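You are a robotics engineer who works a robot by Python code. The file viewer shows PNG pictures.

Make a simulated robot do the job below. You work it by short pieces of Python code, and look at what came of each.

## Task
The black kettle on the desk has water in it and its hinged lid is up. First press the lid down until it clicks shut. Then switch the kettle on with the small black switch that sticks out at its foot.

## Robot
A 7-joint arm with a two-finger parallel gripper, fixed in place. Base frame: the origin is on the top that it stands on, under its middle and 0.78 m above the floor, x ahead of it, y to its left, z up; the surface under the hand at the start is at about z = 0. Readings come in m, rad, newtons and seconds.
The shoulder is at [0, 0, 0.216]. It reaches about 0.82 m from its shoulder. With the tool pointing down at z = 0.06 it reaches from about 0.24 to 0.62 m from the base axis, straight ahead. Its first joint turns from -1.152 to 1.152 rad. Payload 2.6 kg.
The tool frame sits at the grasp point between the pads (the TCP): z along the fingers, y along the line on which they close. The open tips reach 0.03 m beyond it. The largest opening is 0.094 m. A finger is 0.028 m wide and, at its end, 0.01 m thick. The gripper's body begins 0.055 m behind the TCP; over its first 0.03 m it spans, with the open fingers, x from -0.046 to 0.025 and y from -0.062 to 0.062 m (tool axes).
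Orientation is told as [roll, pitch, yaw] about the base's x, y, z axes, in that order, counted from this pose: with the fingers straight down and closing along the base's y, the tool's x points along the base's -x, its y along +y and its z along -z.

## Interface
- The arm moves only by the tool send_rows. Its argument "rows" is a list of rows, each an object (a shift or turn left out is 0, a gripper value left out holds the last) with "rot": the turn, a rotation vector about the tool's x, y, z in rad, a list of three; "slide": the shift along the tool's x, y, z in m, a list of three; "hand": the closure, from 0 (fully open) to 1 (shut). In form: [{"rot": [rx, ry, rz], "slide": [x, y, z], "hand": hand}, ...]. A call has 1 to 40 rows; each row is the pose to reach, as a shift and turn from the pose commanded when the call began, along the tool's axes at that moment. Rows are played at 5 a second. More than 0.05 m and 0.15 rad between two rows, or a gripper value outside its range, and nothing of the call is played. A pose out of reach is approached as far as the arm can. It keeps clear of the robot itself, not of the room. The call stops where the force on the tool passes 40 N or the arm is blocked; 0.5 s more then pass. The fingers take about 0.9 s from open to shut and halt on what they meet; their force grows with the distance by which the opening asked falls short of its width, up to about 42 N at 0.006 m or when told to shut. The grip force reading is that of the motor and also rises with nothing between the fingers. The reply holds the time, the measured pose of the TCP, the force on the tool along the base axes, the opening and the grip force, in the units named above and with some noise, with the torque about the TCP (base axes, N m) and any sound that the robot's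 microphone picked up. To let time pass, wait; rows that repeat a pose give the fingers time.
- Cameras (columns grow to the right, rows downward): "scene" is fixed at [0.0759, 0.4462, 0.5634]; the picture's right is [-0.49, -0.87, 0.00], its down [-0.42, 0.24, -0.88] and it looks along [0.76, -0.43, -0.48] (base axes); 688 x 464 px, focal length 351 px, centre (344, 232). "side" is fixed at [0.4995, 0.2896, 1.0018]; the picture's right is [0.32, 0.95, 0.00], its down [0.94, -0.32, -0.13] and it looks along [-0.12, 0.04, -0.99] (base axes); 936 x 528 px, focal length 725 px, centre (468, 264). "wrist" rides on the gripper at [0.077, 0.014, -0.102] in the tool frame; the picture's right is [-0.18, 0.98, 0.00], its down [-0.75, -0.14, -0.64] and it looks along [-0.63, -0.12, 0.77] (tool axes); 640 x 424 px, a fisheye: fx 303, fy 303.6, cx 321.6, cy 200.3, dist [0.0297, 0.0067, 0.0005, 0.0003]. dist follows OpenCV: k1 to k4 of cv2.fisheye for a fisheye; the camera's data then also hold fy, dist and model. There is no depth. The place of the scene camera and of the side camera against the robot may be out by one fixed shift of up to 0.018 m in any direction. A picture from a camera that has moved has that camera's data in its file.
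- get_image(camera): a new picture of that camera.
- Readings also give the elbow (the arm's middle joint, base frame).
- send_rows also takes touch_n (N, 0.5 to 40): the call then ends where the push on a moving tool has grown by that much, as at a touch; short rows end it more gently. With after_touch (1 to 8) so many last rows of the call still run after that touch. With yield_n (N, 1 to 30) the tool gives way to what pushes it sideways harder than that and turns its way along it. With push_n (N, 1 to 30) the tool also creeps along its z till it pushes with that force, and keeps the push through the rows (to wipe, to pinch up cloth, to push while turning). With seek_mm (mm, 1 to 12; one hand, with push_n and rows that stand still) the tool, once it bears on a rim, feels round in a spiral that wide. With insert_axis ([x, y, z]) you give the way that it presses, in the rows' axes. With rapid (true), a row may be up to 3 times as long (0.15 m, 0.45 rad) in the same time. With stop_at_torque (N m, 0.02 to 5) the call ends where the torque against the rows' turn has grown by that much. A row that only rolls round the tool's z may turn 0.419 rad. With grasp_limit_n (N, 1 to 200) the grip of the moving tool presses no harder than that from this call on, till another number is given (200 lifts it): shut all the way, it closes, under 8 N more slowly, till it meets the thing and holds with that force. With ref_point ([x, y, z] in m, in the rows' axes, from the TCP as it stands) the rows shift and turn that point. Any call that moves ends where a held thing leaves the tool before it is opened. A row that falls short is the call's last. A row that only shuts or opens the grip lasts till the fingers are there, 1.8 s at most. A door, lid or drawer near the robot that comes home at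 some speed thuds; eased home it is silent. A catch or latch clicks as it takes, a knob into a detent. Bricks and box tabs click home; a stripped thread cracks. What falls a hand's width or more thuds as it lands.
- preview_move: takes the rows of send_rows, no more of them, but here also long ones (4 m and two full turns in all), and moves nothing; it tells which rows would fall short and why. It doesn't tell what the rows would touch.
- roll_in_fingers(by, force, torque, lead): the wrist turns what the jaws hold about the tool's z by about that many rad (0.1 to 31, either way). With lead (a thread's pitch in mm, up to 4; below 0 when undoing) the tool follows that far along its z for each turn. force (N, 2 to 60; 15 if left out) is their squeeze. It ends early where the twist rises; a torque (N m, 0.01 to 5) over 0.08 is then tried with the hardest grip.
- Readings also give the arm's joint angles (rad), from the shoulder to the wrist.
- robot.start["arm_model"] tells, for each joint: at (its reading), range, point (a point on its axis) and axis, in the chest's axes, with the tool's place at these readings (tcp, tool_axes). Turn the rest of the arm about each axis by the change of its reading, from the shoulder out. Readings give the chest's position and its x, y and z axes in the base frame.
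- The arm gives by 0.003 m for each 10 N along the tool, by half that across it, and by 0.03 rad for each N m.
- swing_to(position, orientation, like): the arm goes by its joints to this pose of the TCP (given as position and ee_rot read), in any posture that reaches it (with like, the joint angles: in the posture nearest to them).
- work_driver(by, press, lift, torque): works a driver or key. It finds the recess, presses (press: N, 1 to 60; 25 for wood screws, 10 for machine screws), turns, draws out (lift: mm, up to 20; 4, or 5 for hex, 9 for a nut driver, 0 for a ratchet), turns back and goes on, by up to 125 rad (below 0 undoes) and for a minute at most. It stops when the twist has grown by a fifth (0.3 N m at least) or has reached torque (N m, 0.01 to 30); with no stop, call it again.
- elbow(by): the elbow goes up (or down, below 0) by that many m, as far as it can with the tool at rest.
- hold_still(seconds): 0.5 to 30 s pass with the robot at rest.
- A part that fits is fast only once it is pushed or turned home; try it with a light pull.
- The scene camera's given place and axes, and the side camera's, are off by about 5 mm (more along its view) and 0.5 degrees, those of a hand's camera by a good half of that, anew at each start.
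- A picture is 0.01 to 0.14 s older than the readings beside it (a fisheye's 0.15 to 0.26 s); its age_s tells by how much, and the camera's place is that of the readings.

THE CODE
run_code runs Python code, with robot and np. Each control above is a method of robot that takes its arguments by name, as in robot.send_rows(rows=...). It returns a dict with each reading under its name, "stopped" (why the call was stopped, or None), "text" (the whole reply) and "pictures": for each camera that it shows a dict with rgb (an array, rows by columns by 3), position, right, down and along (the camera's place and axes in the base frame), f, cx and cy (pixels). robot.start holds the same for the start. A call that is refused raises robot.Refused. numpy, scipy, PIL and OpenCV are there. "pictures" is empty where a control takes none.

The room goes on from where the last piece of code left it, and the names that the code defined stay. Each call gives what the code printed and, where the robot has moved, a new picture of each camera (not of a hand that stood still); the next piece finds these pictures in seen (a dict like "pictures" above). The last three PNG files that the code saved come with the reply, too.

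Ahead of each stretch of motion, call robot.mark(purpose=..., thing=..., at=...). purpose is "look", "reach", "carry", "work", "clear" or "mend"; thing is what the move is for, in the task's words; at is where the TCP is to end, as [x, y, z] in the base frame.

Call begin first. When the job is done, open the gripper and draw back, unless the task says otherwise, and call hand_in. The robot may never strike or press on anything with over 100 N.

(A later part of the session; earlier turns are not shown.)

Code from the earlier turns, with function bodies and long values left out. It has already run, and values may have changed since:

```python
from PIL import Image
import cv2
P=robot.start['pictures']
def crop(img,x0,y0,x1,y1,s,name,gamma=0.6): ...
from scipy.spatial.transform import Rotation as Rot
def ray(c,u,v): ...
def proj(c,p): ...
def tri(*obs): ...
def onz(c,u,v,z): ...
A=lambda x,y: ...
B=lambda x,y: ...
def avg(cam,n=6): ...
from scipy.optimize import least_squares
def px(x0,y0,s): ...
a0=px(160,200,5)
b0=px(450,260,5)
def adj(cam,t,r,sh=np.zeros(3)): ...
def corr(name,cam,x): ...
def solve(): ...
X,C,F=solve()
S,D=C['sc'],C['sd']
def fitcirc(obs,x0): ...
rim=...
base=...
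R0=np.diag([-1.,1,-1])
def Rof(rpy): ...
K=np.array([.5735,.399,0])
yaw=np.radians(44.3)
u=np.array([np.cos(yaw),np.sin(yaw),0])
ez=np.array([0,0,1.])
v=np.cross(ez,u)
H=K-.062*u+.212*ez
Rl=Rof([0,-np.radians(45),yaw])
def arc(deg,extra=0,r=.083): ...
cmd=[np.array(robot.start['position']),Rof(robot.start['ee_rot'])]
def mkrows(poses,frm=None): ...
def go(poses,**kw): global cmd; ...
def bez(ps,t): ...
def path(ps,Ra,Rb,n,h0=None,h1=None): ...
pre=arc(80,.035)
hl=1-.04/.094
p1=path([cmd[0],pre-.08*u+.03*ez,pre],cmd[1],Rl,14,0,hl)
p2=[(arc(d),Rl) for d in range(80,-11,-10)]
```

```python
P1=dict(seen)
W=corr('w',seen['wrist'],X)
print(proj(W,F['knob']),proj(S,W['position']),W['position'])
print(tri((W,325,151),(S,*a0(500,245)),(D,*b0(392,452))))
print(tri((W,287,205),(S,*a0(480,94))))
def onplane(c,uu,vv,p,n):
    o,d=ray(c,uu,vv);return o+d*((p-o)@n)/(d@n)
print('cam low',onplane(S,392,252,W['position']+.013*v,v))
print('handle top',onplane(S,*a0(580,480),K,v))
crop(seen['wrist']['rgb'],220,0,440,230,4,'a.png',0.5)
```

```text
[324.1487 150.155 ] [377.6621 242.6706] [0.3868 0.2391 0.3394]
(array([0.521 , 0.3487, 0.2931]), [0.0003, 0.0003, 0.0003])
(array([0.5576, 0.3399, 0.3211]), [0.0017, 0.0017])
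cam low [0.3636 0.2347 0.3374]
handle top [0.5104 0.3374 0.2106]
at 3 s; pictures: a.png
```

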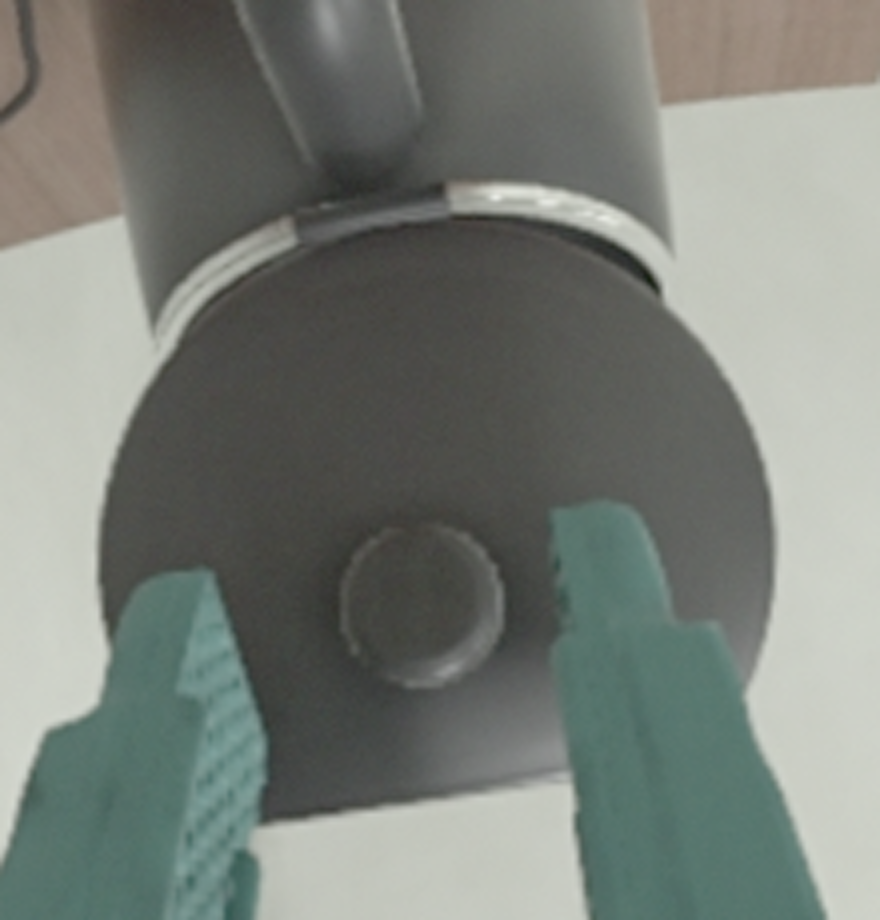

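```python
robot.mark(purpose='work',thing='kettle lid',at=arc(0).tolist())
ps=[(arc(80,e),Rl) for e in np.linspace(.03,.005,6)]+[(arc(d),Rl) for d in np.linspace(80,8,23)]
r=go(ps,touch_n=5)
```

```text
clock: 9.5
position: [0.569, 0.3982, 0.2595]
ee_rot: [0.001, -0.788, 0.77]
contact_force: [0.3, 0.2, -0.3]
moment: [-0.02, -0.03, -0.02]
grip_width: 0.0398
finger_force: 0.1
joint angles: [-0.538, 0.815, 0.07, 0.869, -0.058, 0.801, -0.492]
elbow: [0.2075, 0.1261, 0.4059]
joints allow a turn about the tool's z of: [3.84, -2.793]
chest position: [-0.0009, -0.0004, 0.2162]
chest axes: [[1.0, 0.0, 0.0], [0.0, 1.0, 0.0], [0.0, 0.0, 1.0]]
heard: click
at 10 s; pictures: scene, wrist, side
```

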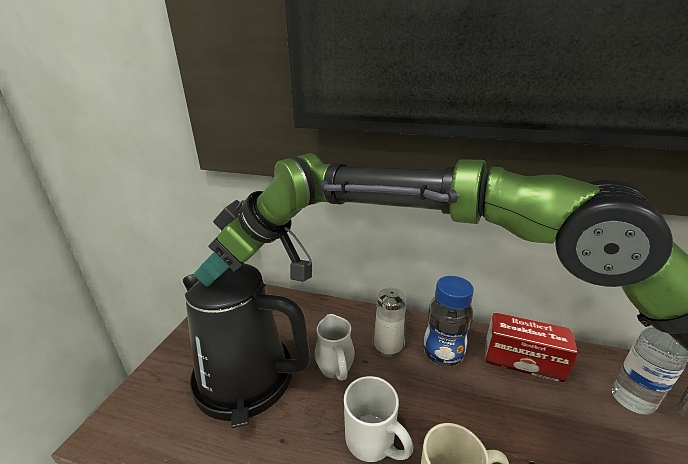

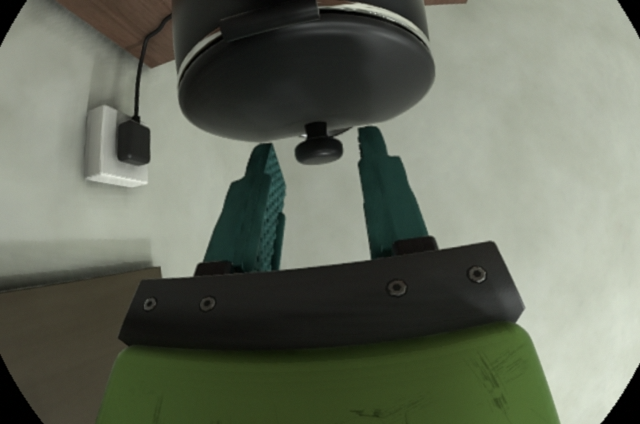

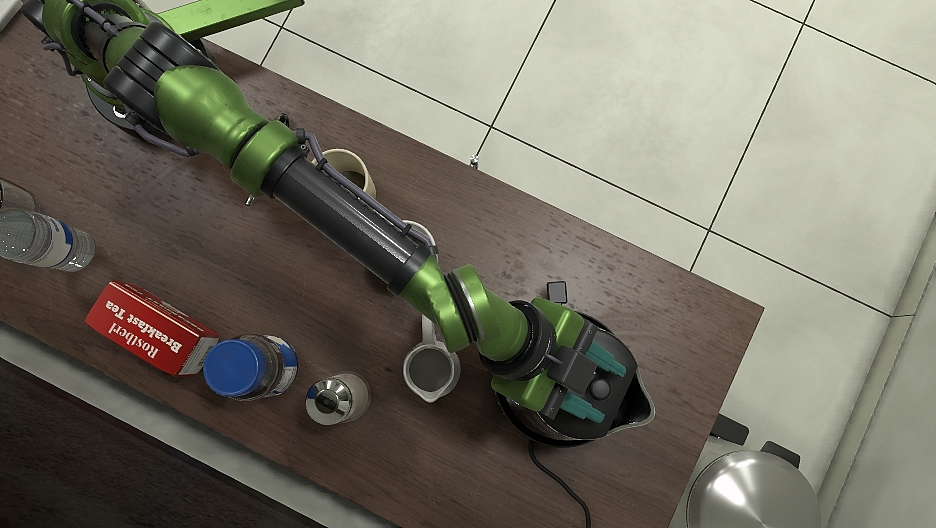

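```python
P2=dict(seen)
W=corr('w',seen['wrist'],X)
p,e=tri((W,319,150),(D,599.5,388));print(p,e,(p-K)@u,(p-K)@v)
crop(seen['wrist']['rgb'],160,0,450,190,4,'a.png',0.5)
crop(seen['scene']['rgb'],170,230,310,340,8,'b.png',0.5)
crop(seen['side']['rgb'],520,300,670,450,6,'c.png',0.5)
```

```text
[0.5818 0.4095 0.2362] [0.0, 0.0] 0.013251138150853062 0.0017338758085329146
at 10 s; pictures: a.png, b.png, c.png
```

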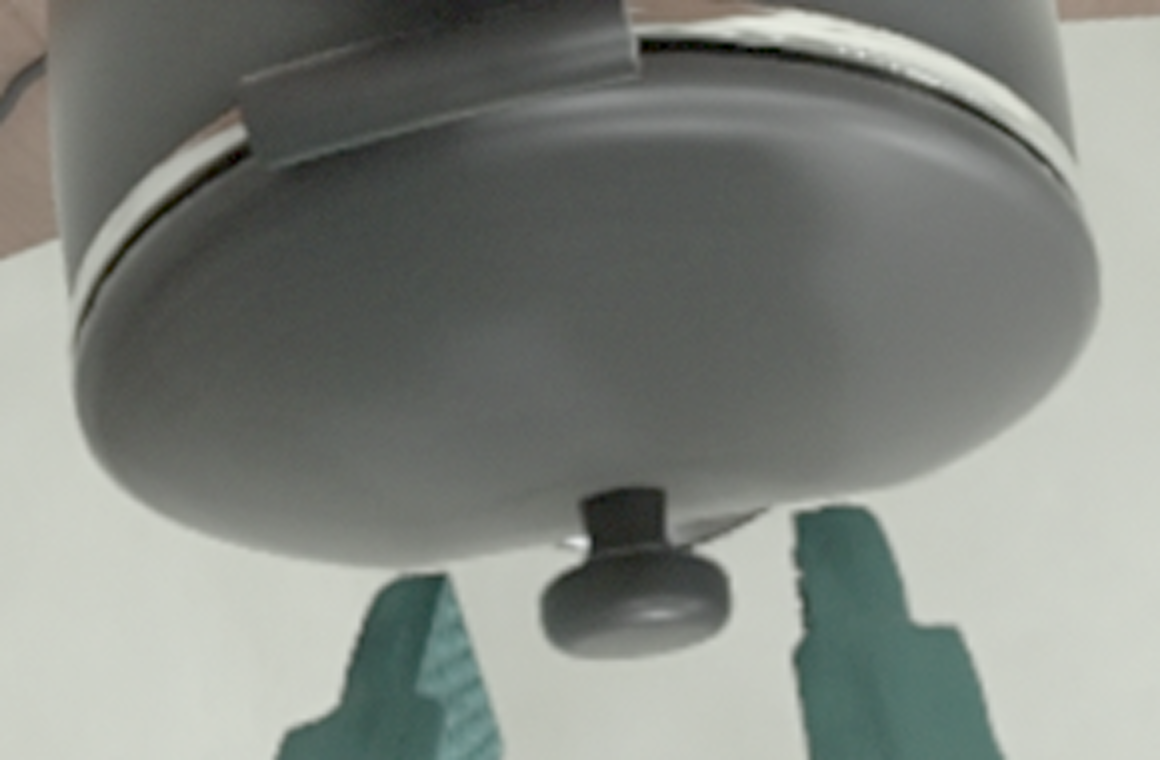

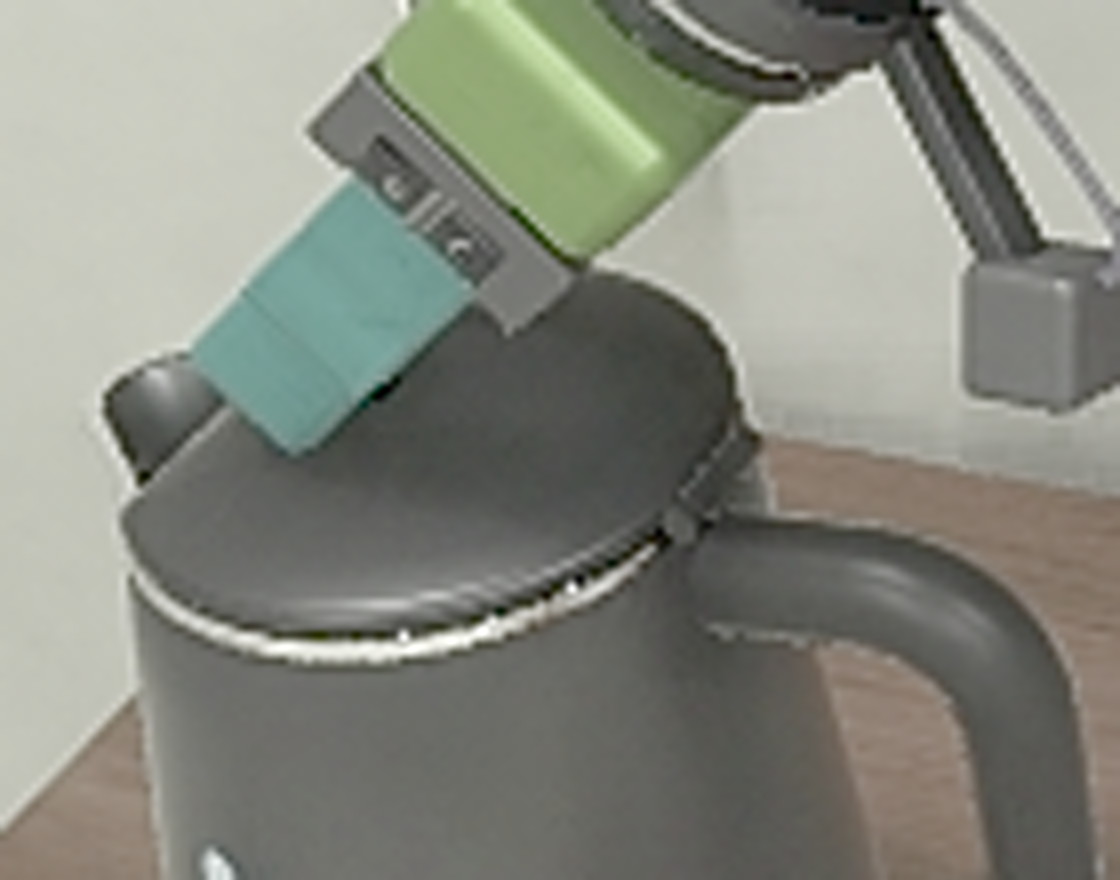

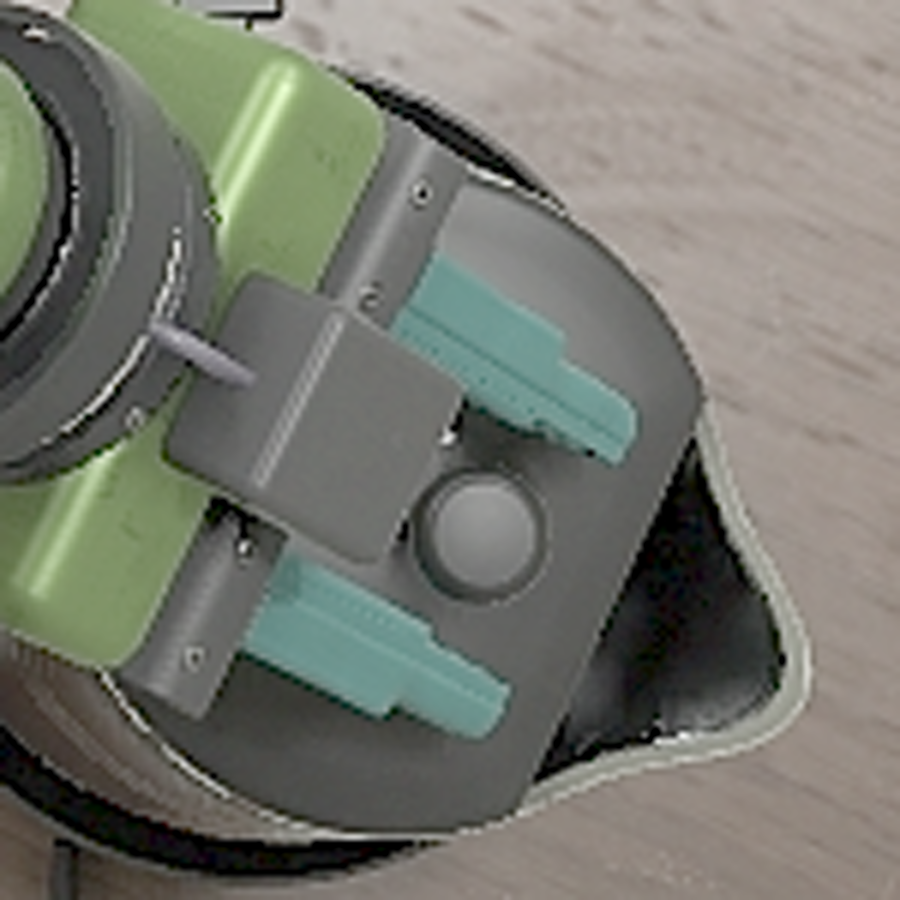

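```python
a2=px(160,0,4);s2=px(170,230,8);d2=px(520,300,6);w1=px(220,0,4)
W1=corr('w',P1['wrist'],X)
def loc(p): return np.array([(p-K)@u,(p-K)@v,p[2]])
for o in [((W,*a2(634,42)),(W1,*w1(448,198)),(S,*s2(680,522))),((W,*a2(250,122)),(W1,*w1(295,228))),
          ((S,*s2(135,495)),(D,*d2(700,400))),((W,*a2(636,602)),(D,*d2(479,535)))]:
    p,e=tri(*o);print(loc(p),e)
print(loc(F['knob']),loc(F['stem']),loc(np.array([0.508,0.3958,0.3188])))
def overlay(cam,img,x0,y0,x1,y1,s,curves,name):
    a=(((img[y0:y1,x0:x1]/255.)**.5)*255).astype(np.uint8);a=cv2.resize(a,None,fx=s,fy=s,interpolation=cv2.INTER_CUBIC)
    for pts,col in curves:
        for p in pts:
            q=(proj(cam,p)-[x0,y0])*s
            cv2.circle(a,(int(q[0]),int(q[1])),2,col,-1)
    Image.fromarray(a).save(name)
circ=lambda r,z:[K+r*(np.cos(t)*u+np.sin(t)*v)+z*ez for t in np.linspace(0,2*np.pi,90)]
cur=[(circ(.059,.211),(255,0,0)),(circ(.058,.217),(0,255,0))]
overlay(S,P2['scene']['rgb'],170,230,310,340,8,cur,'a.png')
overlay(W,P2['wrist']['rgb'],160,0,450,190,4,cur,'b.png')
```

```text
[-0.0614  0.0146  0.2176] [0.0004, 0.0004, 0.0001]
[-0.0643 -0.0119  0.2194] [0.0009, 0.0009]
[0.0408 0.0396 0.221 ] [0.0007, 0.0007]
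[0.0142 0.0012 0.2362] [0.0004, 0.0004]
[-0.0727  0.0005  0.2927] [-0.0576  0.0004  0.2902] [-0.0491  0.0435  0.3188]
at 10 s; pictures: a.png, b.png
```

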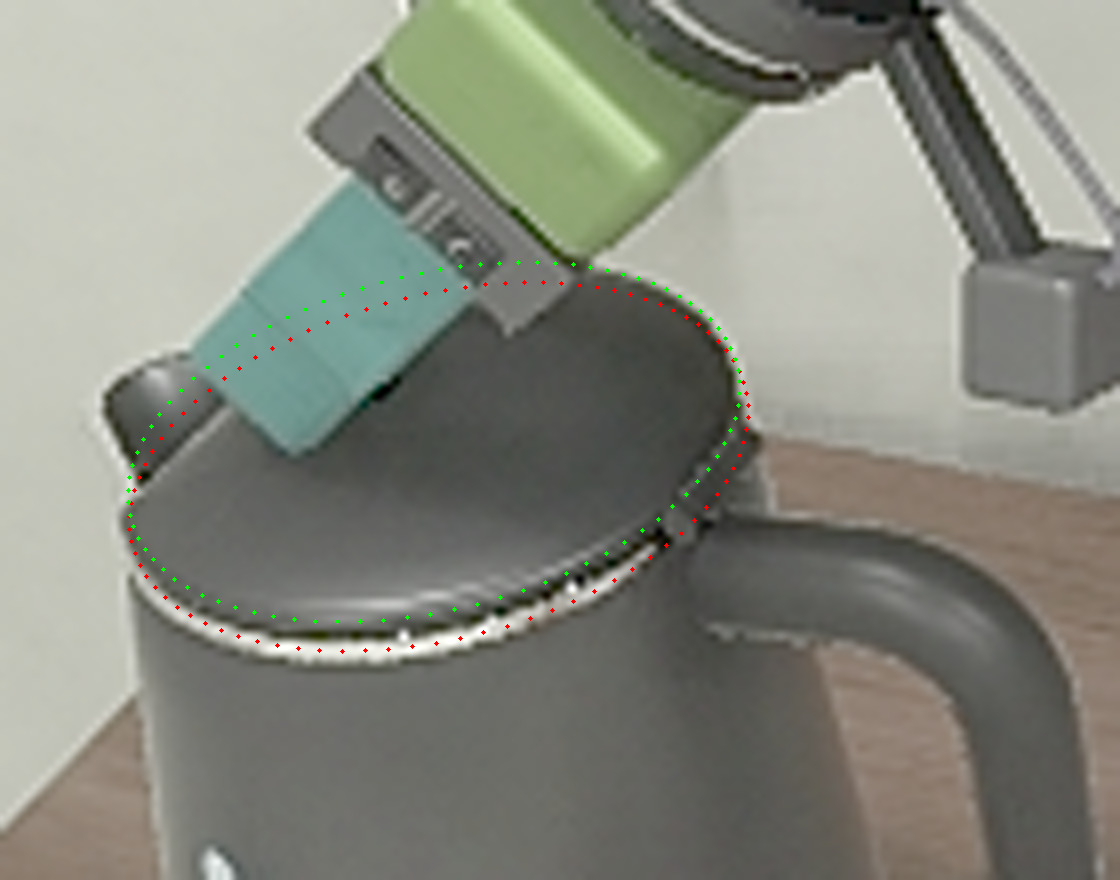

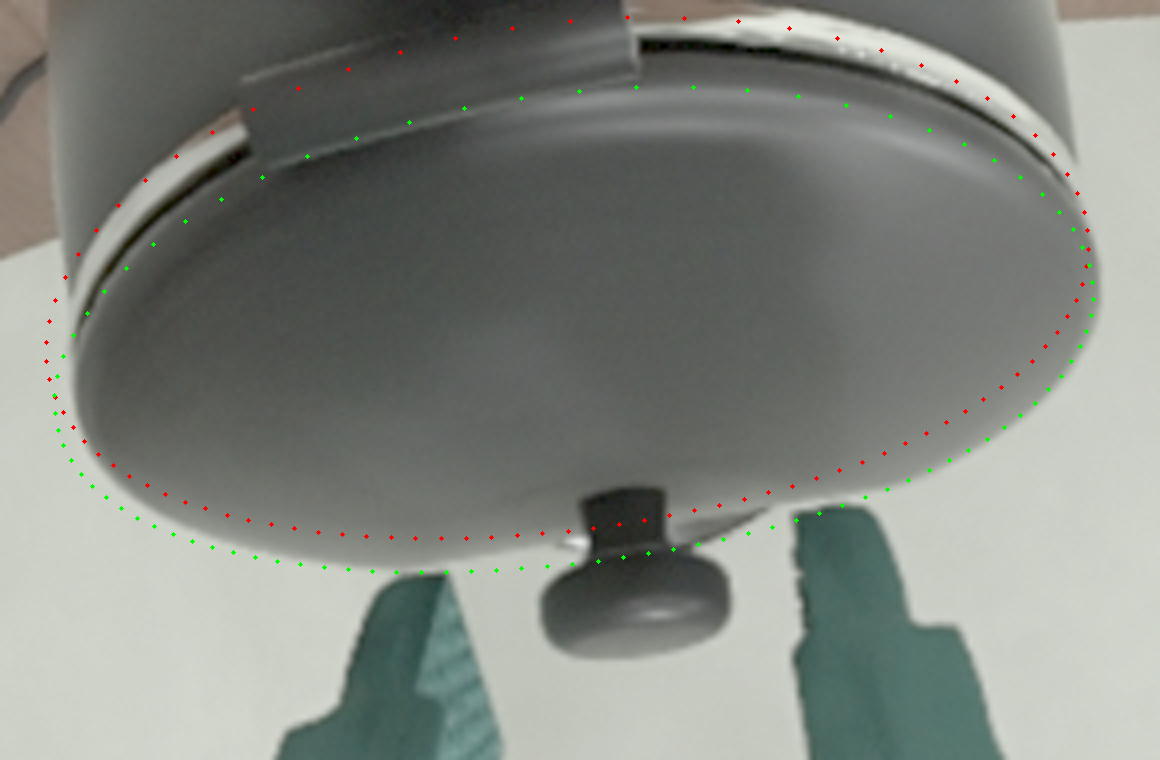

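```python
q=cmd[0].copy()
robot.mark(purpose='work',thing='kettle lid',at=(q-.01*ez).tolist())
r=go([(q-d*ez,Rl) for d in (.003,.006,.008,.0095,.011,.0125,.014)],touch_n=7)
```

```text
clock: 11.6
position: [0.5705, 0.3984, 0.2524]
ee_rot: [0.0, -0.789, 0.773]
contact_force: [-0.1, 0.5, 0.0]
moment: [0.02, -0.04, 0.02]
grip_width: 0.0398
finger_force: 0.0
joint angles: [-0.534, 0.819, 0.073, 0.885, -0.051, 0.777, -0.49]
elbow: [0.2103, 0.1286, 0.4068]
joints allow a turn about the tool's z of: [3.84, -2.793]
chest position: [-0.0009, -0.0004, 0.2162]
chest axes: [[1.0, 0.0, 0.0], [0.0, 1.0, 0.0], [0.0, 0.0, 1.0]]
stopped in row 7: the force on the tool changed by as much as was asked; the commanded pose now lies on the row's line, as far along as the tool got
at 12 s; pictures: scene, wrist, side
```

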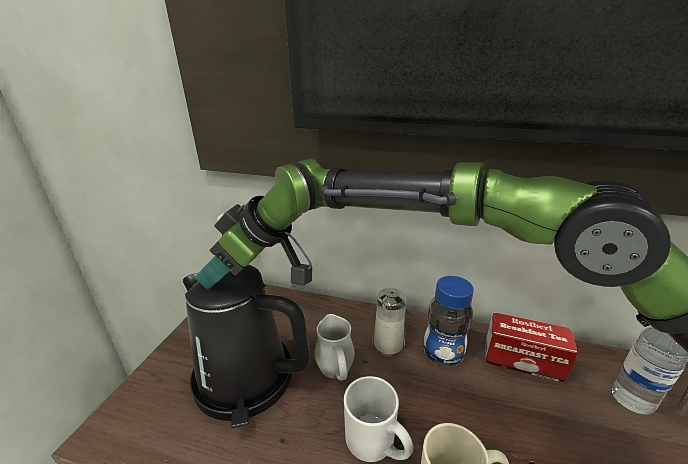

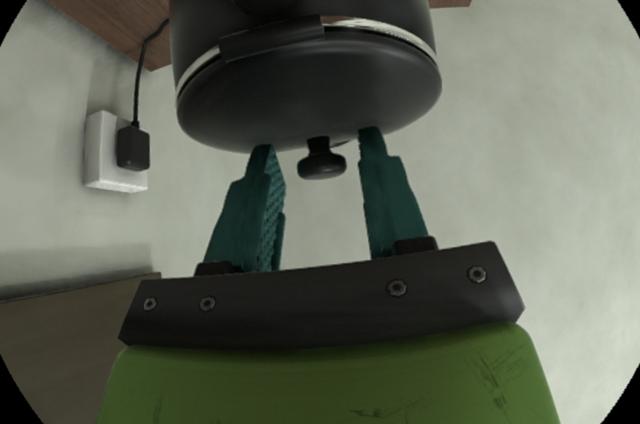

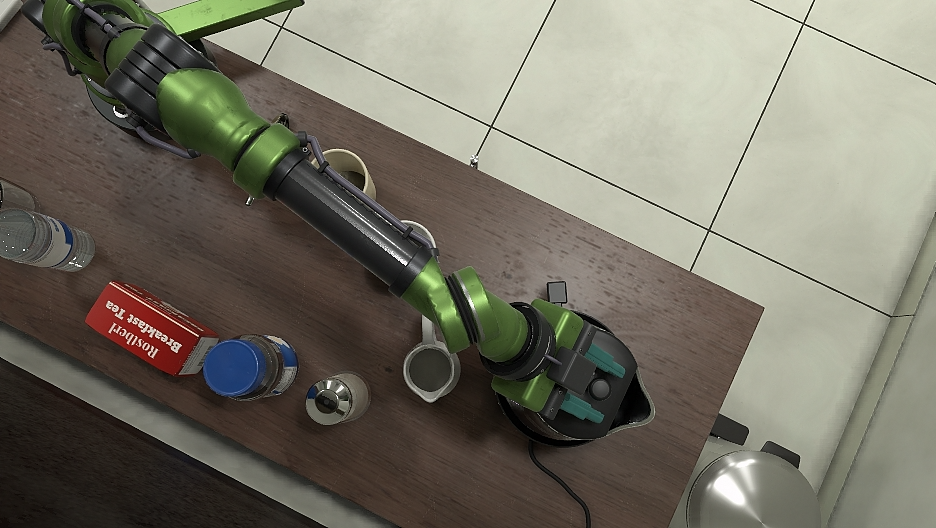

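```python
P3=dict(seen)
w=F['swc']-K;w[2]=0;print(np.linalg.norm(w));w/=np.linalg.norm(w)
for n in ('sw1','sw2','sw3','sw4'): print(n,(F[n]-K)@w,(F[n]-K)@np.cross(ez,w))
# gripper box extents from earlier picture
for uv in [(287,186),(305,166),(298,203),(330,229)]:
    print(Rl.T@(onplane(S,*uv,pre+(.018 if uv[1]<200 else .06)*v,v)-pre))
print([Rl.T@(onz(D,*uv,.385)-pre) for uv in [(450,237),(405,345)]])
Rs=Rof([0,-np.radians(25),np.radians(-12)])
cp=K+.116*w+.043*ez
tS=cp-Rs@np.array([.013,0,.03])
preS=tS+.035*ez+.006*w
def box(x,y,z,n=6): return np.array(np.meshgrid(np.linspace(*x,n),np.linspace(*y,n),np.linspace(*z,n))).reshape(3,-1).T
def handpts(h):
    g=.047*(1-h)
    return {'fing':np.vstack([box((-.014,.014),(s*g,s*(g+.01)),(.01,.03)) for s in(1,-1)]+[box((-.015,.015),(s*g,s*(g+.017)),(-.055,.01)) for s in(1,-1)]),
    'body':np.vstack([box((-.03,.03),(-.066,.066),(-.11,-.04),9),box((-.065,-.02),(-.02,.02),(-.12,-.065)),box((-.05,.05),(-.05,.05),(-.24,-.11))]),
    'cam':box((.06,.11),(-.005,.035),(-.135,-.09))}
def seg(p,a,b):
    t=np.clip((p-a)@(b-a)/((b-a)@(b-a)),0,1);return np.linalg.norm(p-a-t[:,None]*(b-a),axis=1)
def cyl(p,c,r0,r1,zt):
    rr=np.linalg.norm(p[:,:2]-c[:2],axis=1)-(r0+(r1-r0)*np.clip(p[:,2]/zt,0,1));dz=p[:,2]-zt
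    return np.where((rr>0)&(dz>0),np.hypot(rr,dz),np.maximum(rr,dz))
def dist(p):
    return {'kettle':cyl(p,K,.084,.06,.221).min(),'knob':cyl(p,K+.014*u,.012,.012,.242).min(),
     'handle':min(seg(p,K-.05*u+.198*ez,K-.125*u+.198*ez).min(),seg(p,K-.125*u+.06*ez,K-.125*u+.198*ez).min())-.013,
     'mug':cyl(p,F['mugw'],.045,.045,.095).min()}
def check(ps):
    for q in ps:
        o={}
        for k,pp in handpts(q[2]).items():
            d=dist(q[0]+pp@q[1].T);m=min(d,key=d.get);o[k]=(m,round(d[m],3))
        print(q[0],round(q[2],2),o)
q=cmd[0]
n=20
ps=path([q,q+.075*ez-.01*u,preS+.29*ez+.035*w,preS+.12*ez+.015*w,preS],cmd[1],Rs,n)
ps=[(p,R,hl+(1-hl)*float(np.clip((i-5)/7,0,1))) for i,(p,R,_) in enumerate(ps)]
ex=[(tS,Rs,1),(tS-.015*ez,Rs,1)]
check(ps+ex)
print(robot.preview_move(rows=mkrows(ps+ex))['text'])
```

```text
0.11175231684997755
sw1 0.12492620911809264 -0.012228543938841551
sw2 0.12494450815979208 0.01169117169003775
sw3 0.09792415738009316 -0.012003917375290673
sw4 0.09751059609636185 0.011318215879623162
[-0.0447  0.018  -0.065 ]
[-0.0459  0.018  -0.1016]
[-0.0217  0.06   -0.0876]
[ 0.022   0.06   -0.0938]
[array([ 0.0003,  0.0518, -0.0868]), array([-0.0055, -0.0461, -0.081 ])]
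[0.5703 0.3982 0.2546] 0.57 {'fing': ('kettle', np.float64(0.002)), 'body': ('kettle', np.float64(0.041)), 'cam': ('handle', np.float64(0.034))}
[0.5691 0.3979 0.2608] 0.57 {'fing': ('knob', np.float64(0.006)), 'body': ('kettle', np.float64(0.047)), 'cam': ('handle', np.float64(0.04))}
[0.566  0.3979 0.2704] 0.57 {'fing': ('knob', np.float64(0.005)), 'body': ('kettle', np.float64(0.057)), 'cam': ('handle', np.float64(0.052))}
[0.5601 0.3987 0.2825] 0.57 {'fing': ('knob', np.float64(0.011)), 'body': ('kettle', np.float64(0.07)), 'cam': ('handle', np.float64(0.068))}
[0.5505 0.4008 0.2957] 0.57 {'fing': ('knob', np.float64(0.024)), 'body': ('kettle', np.float64(0.084)), 'cam': ('handle', np.float64(0.088))}
[0.5375 0.4043 0.3081] 0.57 {'fing': ('knob', np.float64(0.039)), 'body': ('kettle', np.float64(0.098)), 'cam': ('handle', np.float64(0.111))}
[0.5219 0.4089 0.3179] 0.64 {'fing': ('knob', np.float64(0.055)), 'body': ('kettle', np.float64(0.111)), 'cam': ('handle', np.float64(0.135))}
[0.5048 0.4142 0.3228] 0.7 {'fing': ('kettle', np.float64(0.069)), 'body': ('kettle', np.float64(0.121)), 'cam': ('handle', np.float64(0.157))}
[0.4881 0.4196 0.3213] 0.76 {'fing': ('kettle', np.float64(0.068)), 'body': ('handle', np.float64(0.126)), 'cam': ('handle', np.float64(0.176))}
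[0.4732 0.4247 0.3125] 0.82 {'fing': ('kettle', np.float64(0.066)), 'body': ('handle', np.float64(0.124)), 'cam': ('kettle', np.float64(0.188))}
[0.4614 0.4288 0.2963] 0.88 {'fing': ('kettle', np.float64(0.061)), 'body': ('handle', np.float64(0.119)), 'cam': ('kettle', np.float64(0.189))}
[0.4532 0.4319 0.2739] 0.94 {'fing': ('kettle', np.float64(0.049)), 'body': ('handle', np.float64(0.11)), 'cam': ('kettle', np.float64(0.185))}
[0.4486 0.4337 0.2469] 1.0 {'fing': ('kettle', np.float64(0.041)), 'body': ('kettle', np.float64(0.093)), 'cam': ('kettle', np.float64(0.178))}
[0.4471 0.4345 0.2177] 1.0 {'fing': ('kettle', np.float64(0.04)), 'body': ('kettle', np.float64(0.075)), 'cam': ('kettle', np.float64(0.171))}
[0.4478 0.4345 0.1889] 1.0 {'fing': ('kettle', np.float64(0.037)), 'body': ('handle', np.float64(0.06)), 'cam': ('kettle', np.float64(0.165))}
[0.4496 0.434  0.1626] 1.0 {'fing': ('kettle', np.float64(0.033)), 'body': ('kettle', np.float64(0.048)), 'cam': ('kettle', np.float64(0.161))}
[0.4518 0.4335 0.1407] 1.0 {'fing': ('kettle', np.float64(0.029)), 'body': ('kettle', np.float64(0.036)), 'cam': ('kettle', np.float64(0.156))}
[0.4536 0.4329 0.1243] 1.0 {'fing': ('kettle', np.float64(0.026)), 'body': ('kettle', np.float64(0.032)), 'cam': ('kettle', np.float64(0.153))}
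[0.4548 0.4326 0.1142] 1.0 {'fing': ('kettle', np.float64(0.024)), 'body': ('kettle', np.float64(0.03)), 'cam': ('kettle', np.float64(0.15))}
[0.4553 0.4325 0.1107] 1.0 {'fing': ('kettle', np.float64(0.023)), 'body': ('kettle', np.float64(0.029)), 'cam': ('kettle', np.float64(0.149))}
[0.461  0.4308 0.0757] 1 {'fing': ('kettle', np.float64(0.013)), 'body': ('kettle', np.float64(0.019)), 'cam': ('kettle', np.float64(0.139))}
[0.461  0.4308 0.0607] 1 {'fing': ('kettle', np.float64(0.012)), 'body': ('kettle', np.float64(0.017)), 'cam': ('kettle', np.float64(0.138))}
every row is in reach
at 12 s; pictures: scene, wrist, side
```

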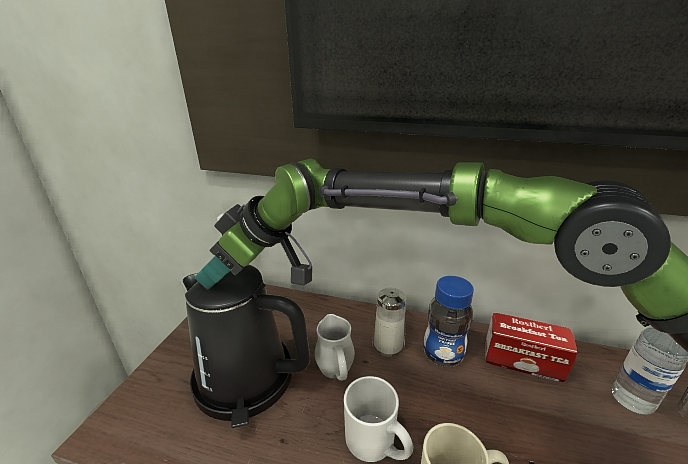

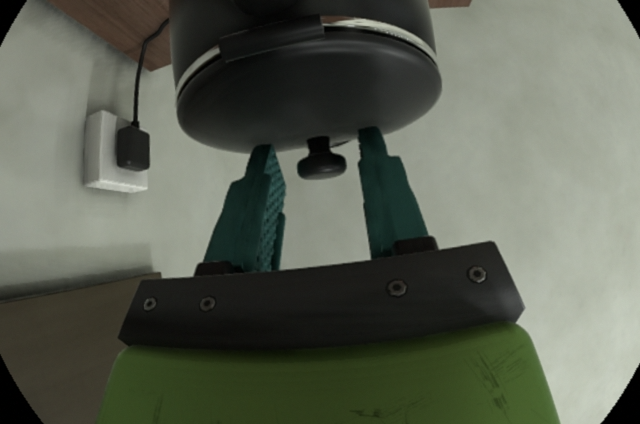

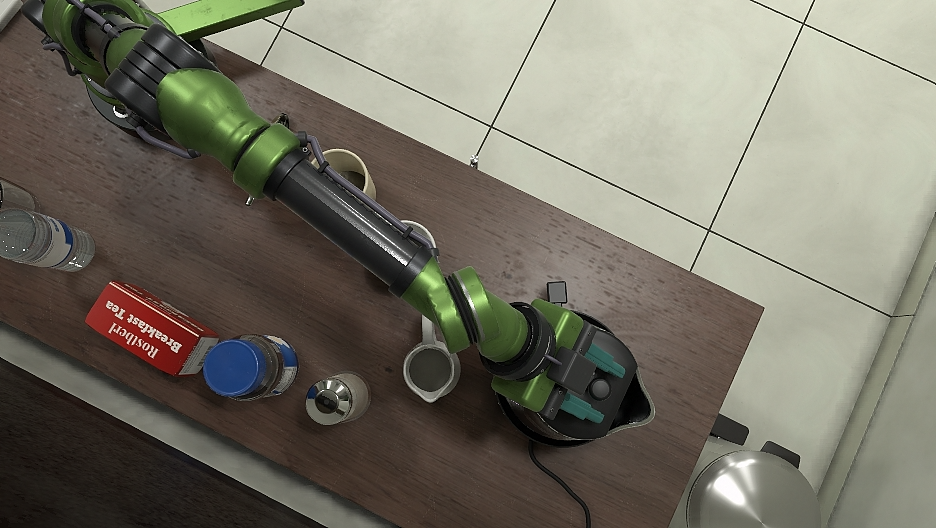

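```python
ps=path([q,q+.075*ez-.01*u,preS+.26*ez+.035*w,preS+.11*ez+.015*w,preS],cmd[1],Rs,18)
ps=[(p,R,hl+(1-hl)*float(np.clip((i-4)/7,0,1))) for i,(p,R,_) in enumerate(ps)]
print([round(min(min(dist(p+pp@R.T).values()) for pp in handpts(h).values()),3) for p,R,h in ps])
robot.mark(purpose='reach',thing='kettle switch',at=preS.tolist())
r=go(ps)
```

```text
[np.float64(0.003), np.float64(0.006), np.float64(0.006), np.float64(0.015), np.float64(0.029), np.float64(0.044), np.float64(0.058), np.float64(0.056), np.float64(0.054), np.float64(0.048), np.float64(0.039), np.float64(0.04), np.float64(0.038), np.float64(0.034), np.float64(0.03), np.float64(0.026), np.float64(0.024), np.float64(0.023)]
clock: 15.6
position: [0.4538, 0.4298, 0.1121]
ee_rot: [-0.006, -0.433, -0.208]
contact_force: [-0.1, 0.0, 0.1]
moment: [0.01, 0.0, -0.01]
grip_width: 0.0
finger_force: 32.6
joint angles: [-0.965, 1.023, -0.211, 0.848, -0.585, 1.279, 0.812]
elbow: [0.1608, 0.2264, 0.3542]
joints allow a turn about the tool's z of: [2.269, -4.014]
chest position: [-0.0009, -0.0004, 0.2162]
chest axes: [[1.0, 0.0, 0.0], [0.0, 1.0, 0.0], [0.0, 0.0, 1.0]]
at 16 s; pictures: scene, wrist, side
```

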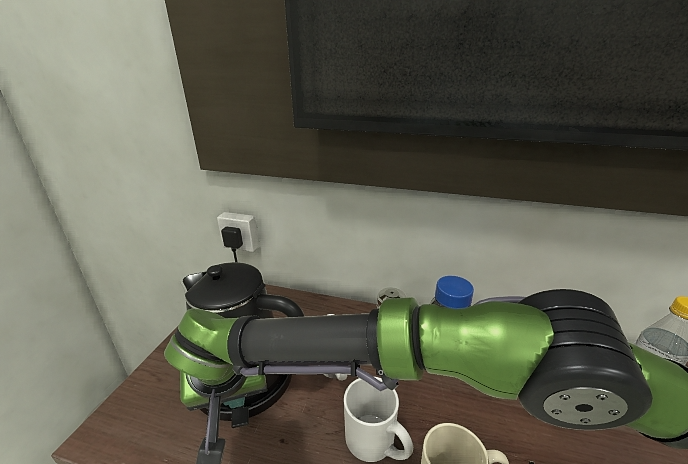

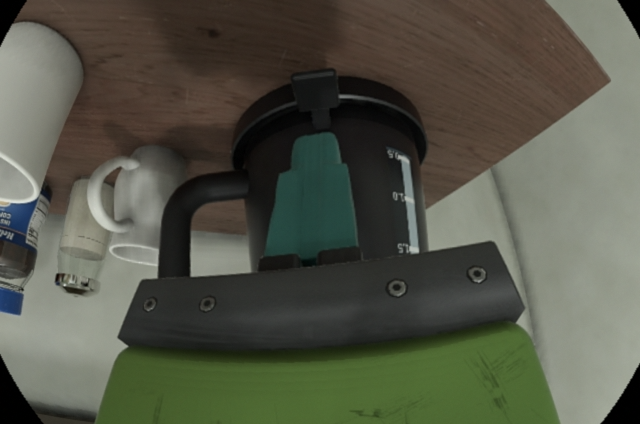

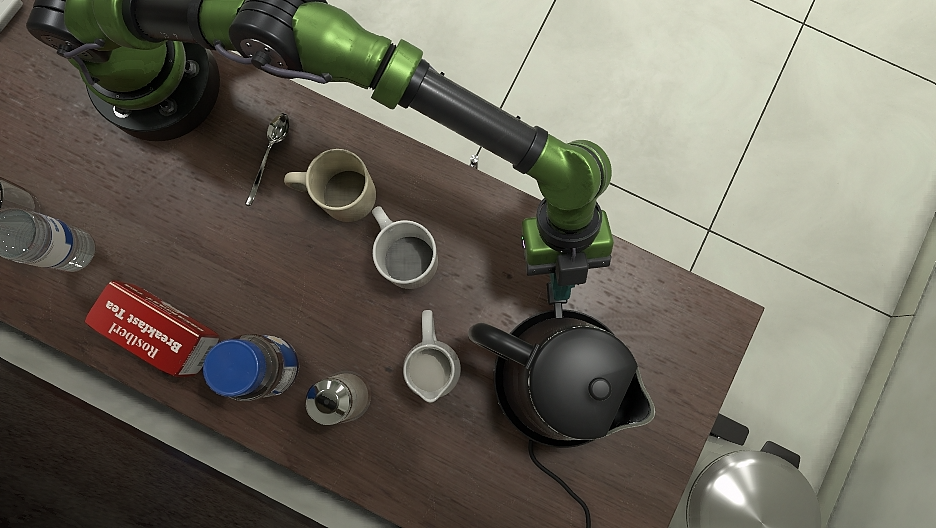

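```python
P4=dict(seen)
g=robot.get_image(camera='wrist');print(g['text'])
W4=corr('w',g['pictures']['wrist'],X)
overlay(W4,W4['rgb'],260,50,380,160,9,[([F[n] for n in('sw1','sw2','sw3','sw4')],(255,0,0)),([cp],(0,255,0))],'a.png')
crop(W4['rgb'],210,50,450,270,4,'b.png',.5)
print(cmd[0])
```

```text
taken
[0.4553 0.4325 0.1107]
at 16 s; pictures: a.png, b.png
```

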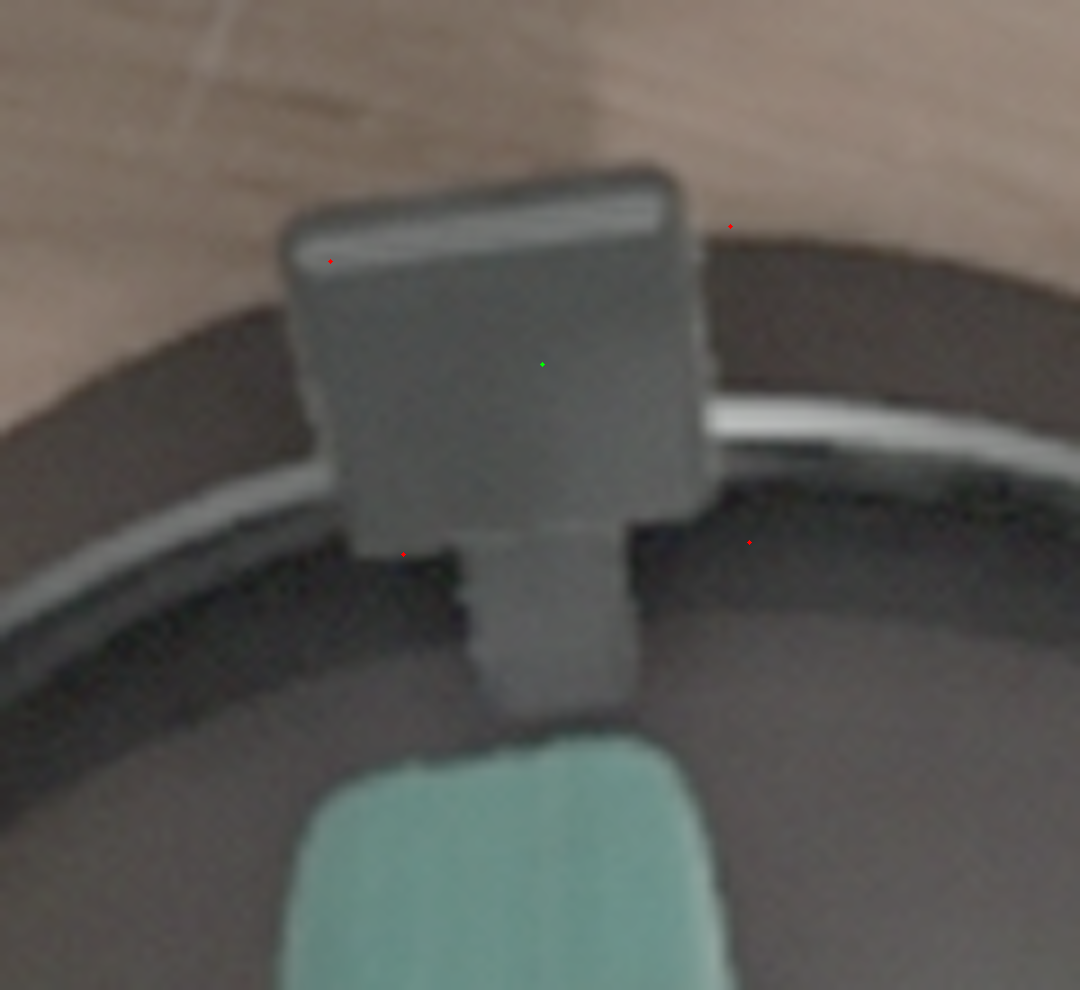

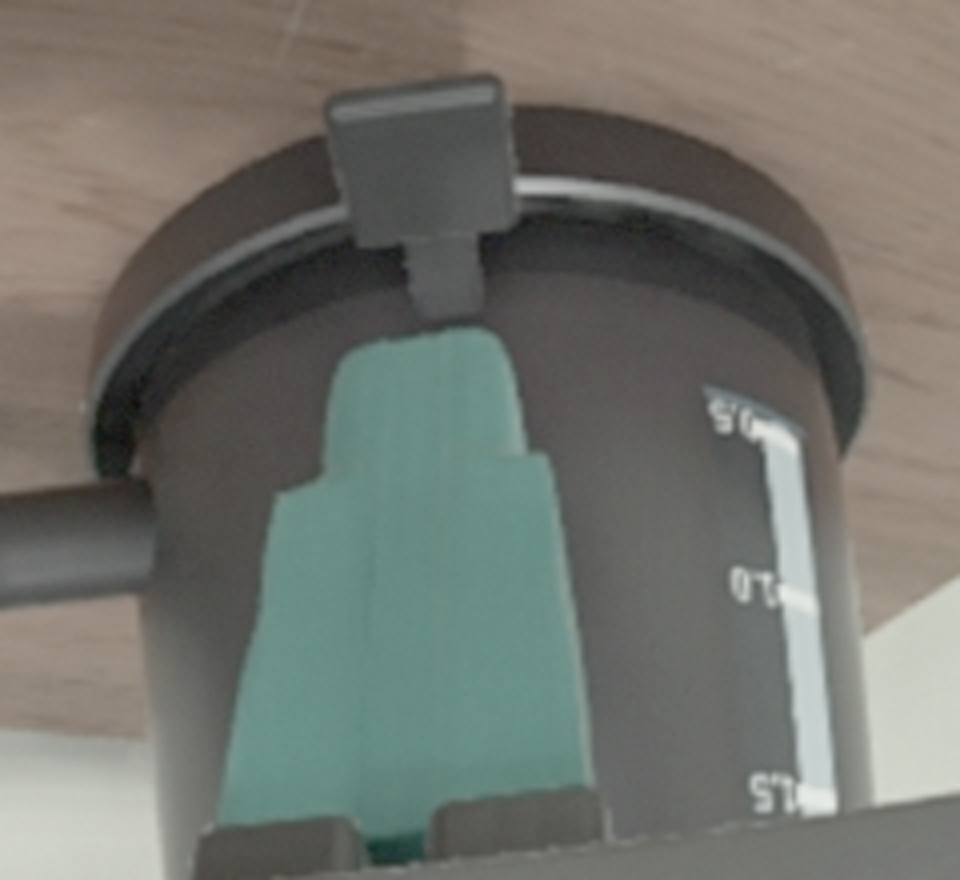

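```python
t2=tS+np.array([0,-.001,0])
robot.mark(purpose='work',thing='kettle switch',at=(t2-.012*ez).tolist())
ps=[(preS+(t2+.002*ez-preS)*t,Rs) for t in np.linspace(0,1,8)[1:]]+[(t2-d*ez,Rs) for d in np.arange(.001,.0191,.002)]
r=go(ps,touch_n=8)
```

```text
clock: 19.7
position: [0.4604, 0.4283, 0.0636]
ee_rot: [-0.007, -0.43, -0.206]
contact_force: [-0.5, -0.3, 1.6]
moment: [-0.01, 0.05, 0.03]
grip_width: 0.0
finger_force: 32.6
joint angles: [-0.953, 1.096, -0.202, 0.867, -0.56, 1.171, 0.876]
elbow: [0.1705, 0.2315, 0.3343]
joints allow a turn about the tool's z of: [2.269, -4.014]
chest position: [-0.0009, -0.0004, 0.2162]
chest axes: [[1.0, 0.0, 0.0], [0.0, 1.0, 0.0], [0.0, 0.0, 1.0]]
heard: click
stopped in row 17: the force on the tool changed by as much as was asked; the commanded pose now lies on the row's line, as far along as the tool got
at 20 s; pictures: scene, wrist, side
```

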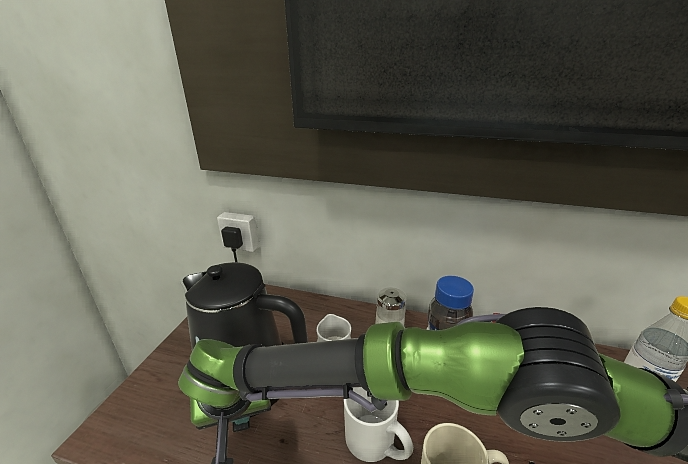

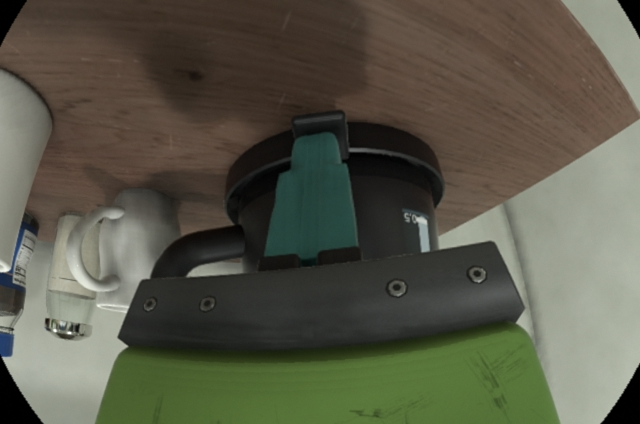

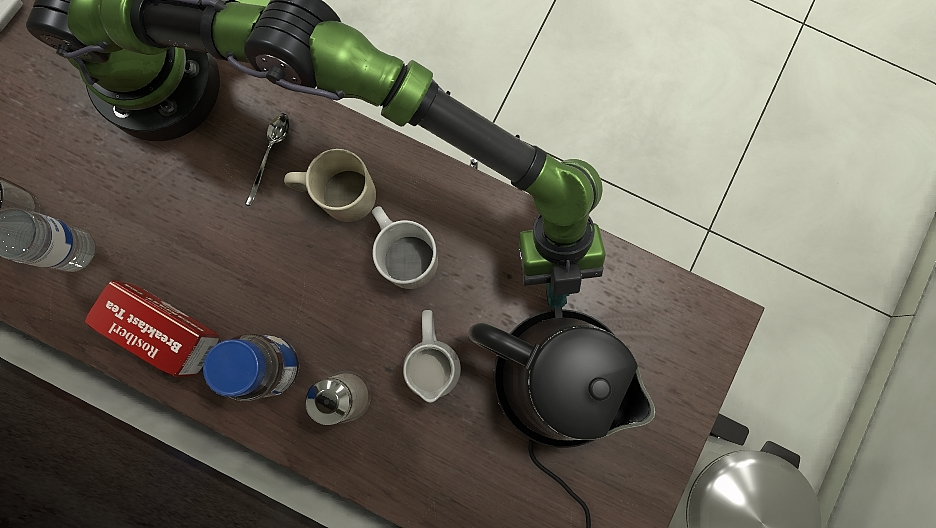

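```python
q=cmd[0].copy();end=np.array([.375,.38,.24]);Re=Rof([0,-np.radians(15),0])
ps=path([q,q+.06*ez+.012*w,end-.06*ez+np.array([.02,.03,0]),end],cmd[1],Re,11)
ps=[(p,R,1-float(np.clip((i-2)/6,0,1))) for i,(p,R,_) in enumerate(ps)]
print([float(round(min(min(dist(p+pp@R.T).values()) for pp in handpts(h).values()),3)) for p,R,h in ps])
robot.mark(purpose='clear',thing='kettle switch',at=end.tolist())
r=go(ps)
```

```text
[0.013, 0.018, 0.026, 0.037, 0.049, 0.058, 0.068, 0.069, 0.072, 0.075, 0.077]
clock: 22.3
position: [0.3744, 0.3795, 0.2387]
ee_rot: [0.004, -0.262, 0.0]
contact_force: [0.4, -0.9, 0.7]
moment: [0.0, -0.03, -0.02]
grip_width: 0.0936
finger_force: 0.0
joint angles: [-0.937, 0.559, -0.113, 1.208, -0.55, 1.422, 0.48]
elbow: [0.1118, 0.1489, 0.4664]
joints allow a turn about the tool's z of: [2.618, -3.665]
chest position: [-0.0009, -0.0004, 0.2162]
chest axes: [[1.0, 0.0, 0.0], [0.0, 1.0, 0.0], [0.0, 0.0, 1.0]]
at 22 s; pictures: scene, wrist, side
```

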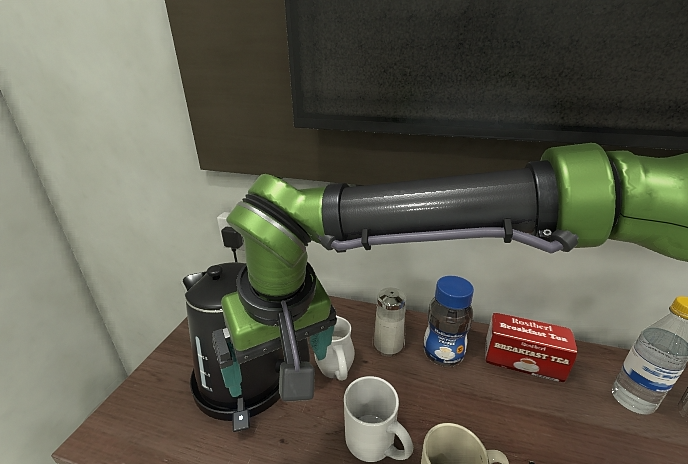

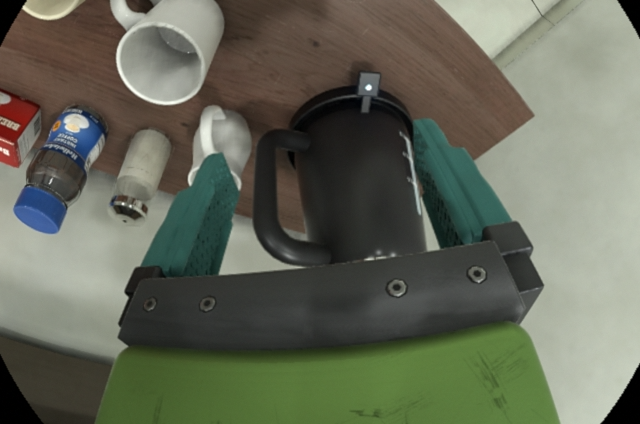

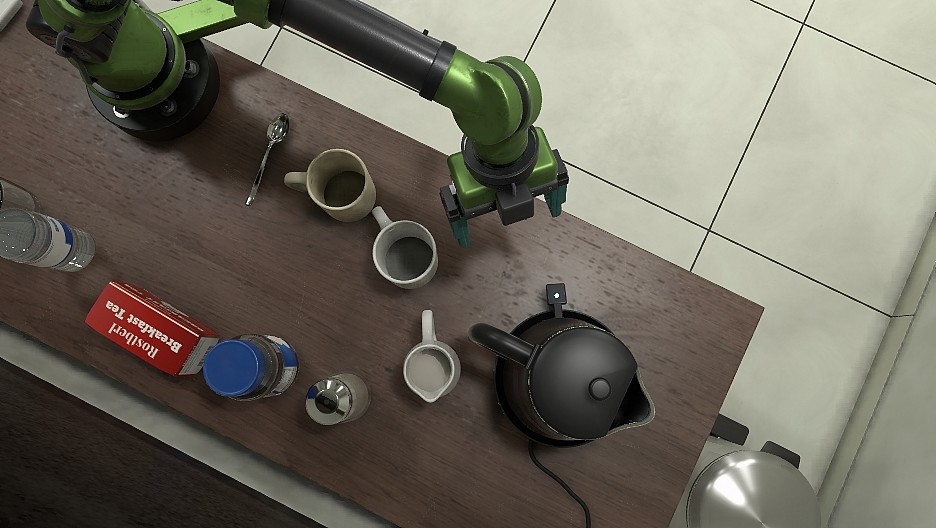

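Request:
hand_in()

```text
Handed in.
```

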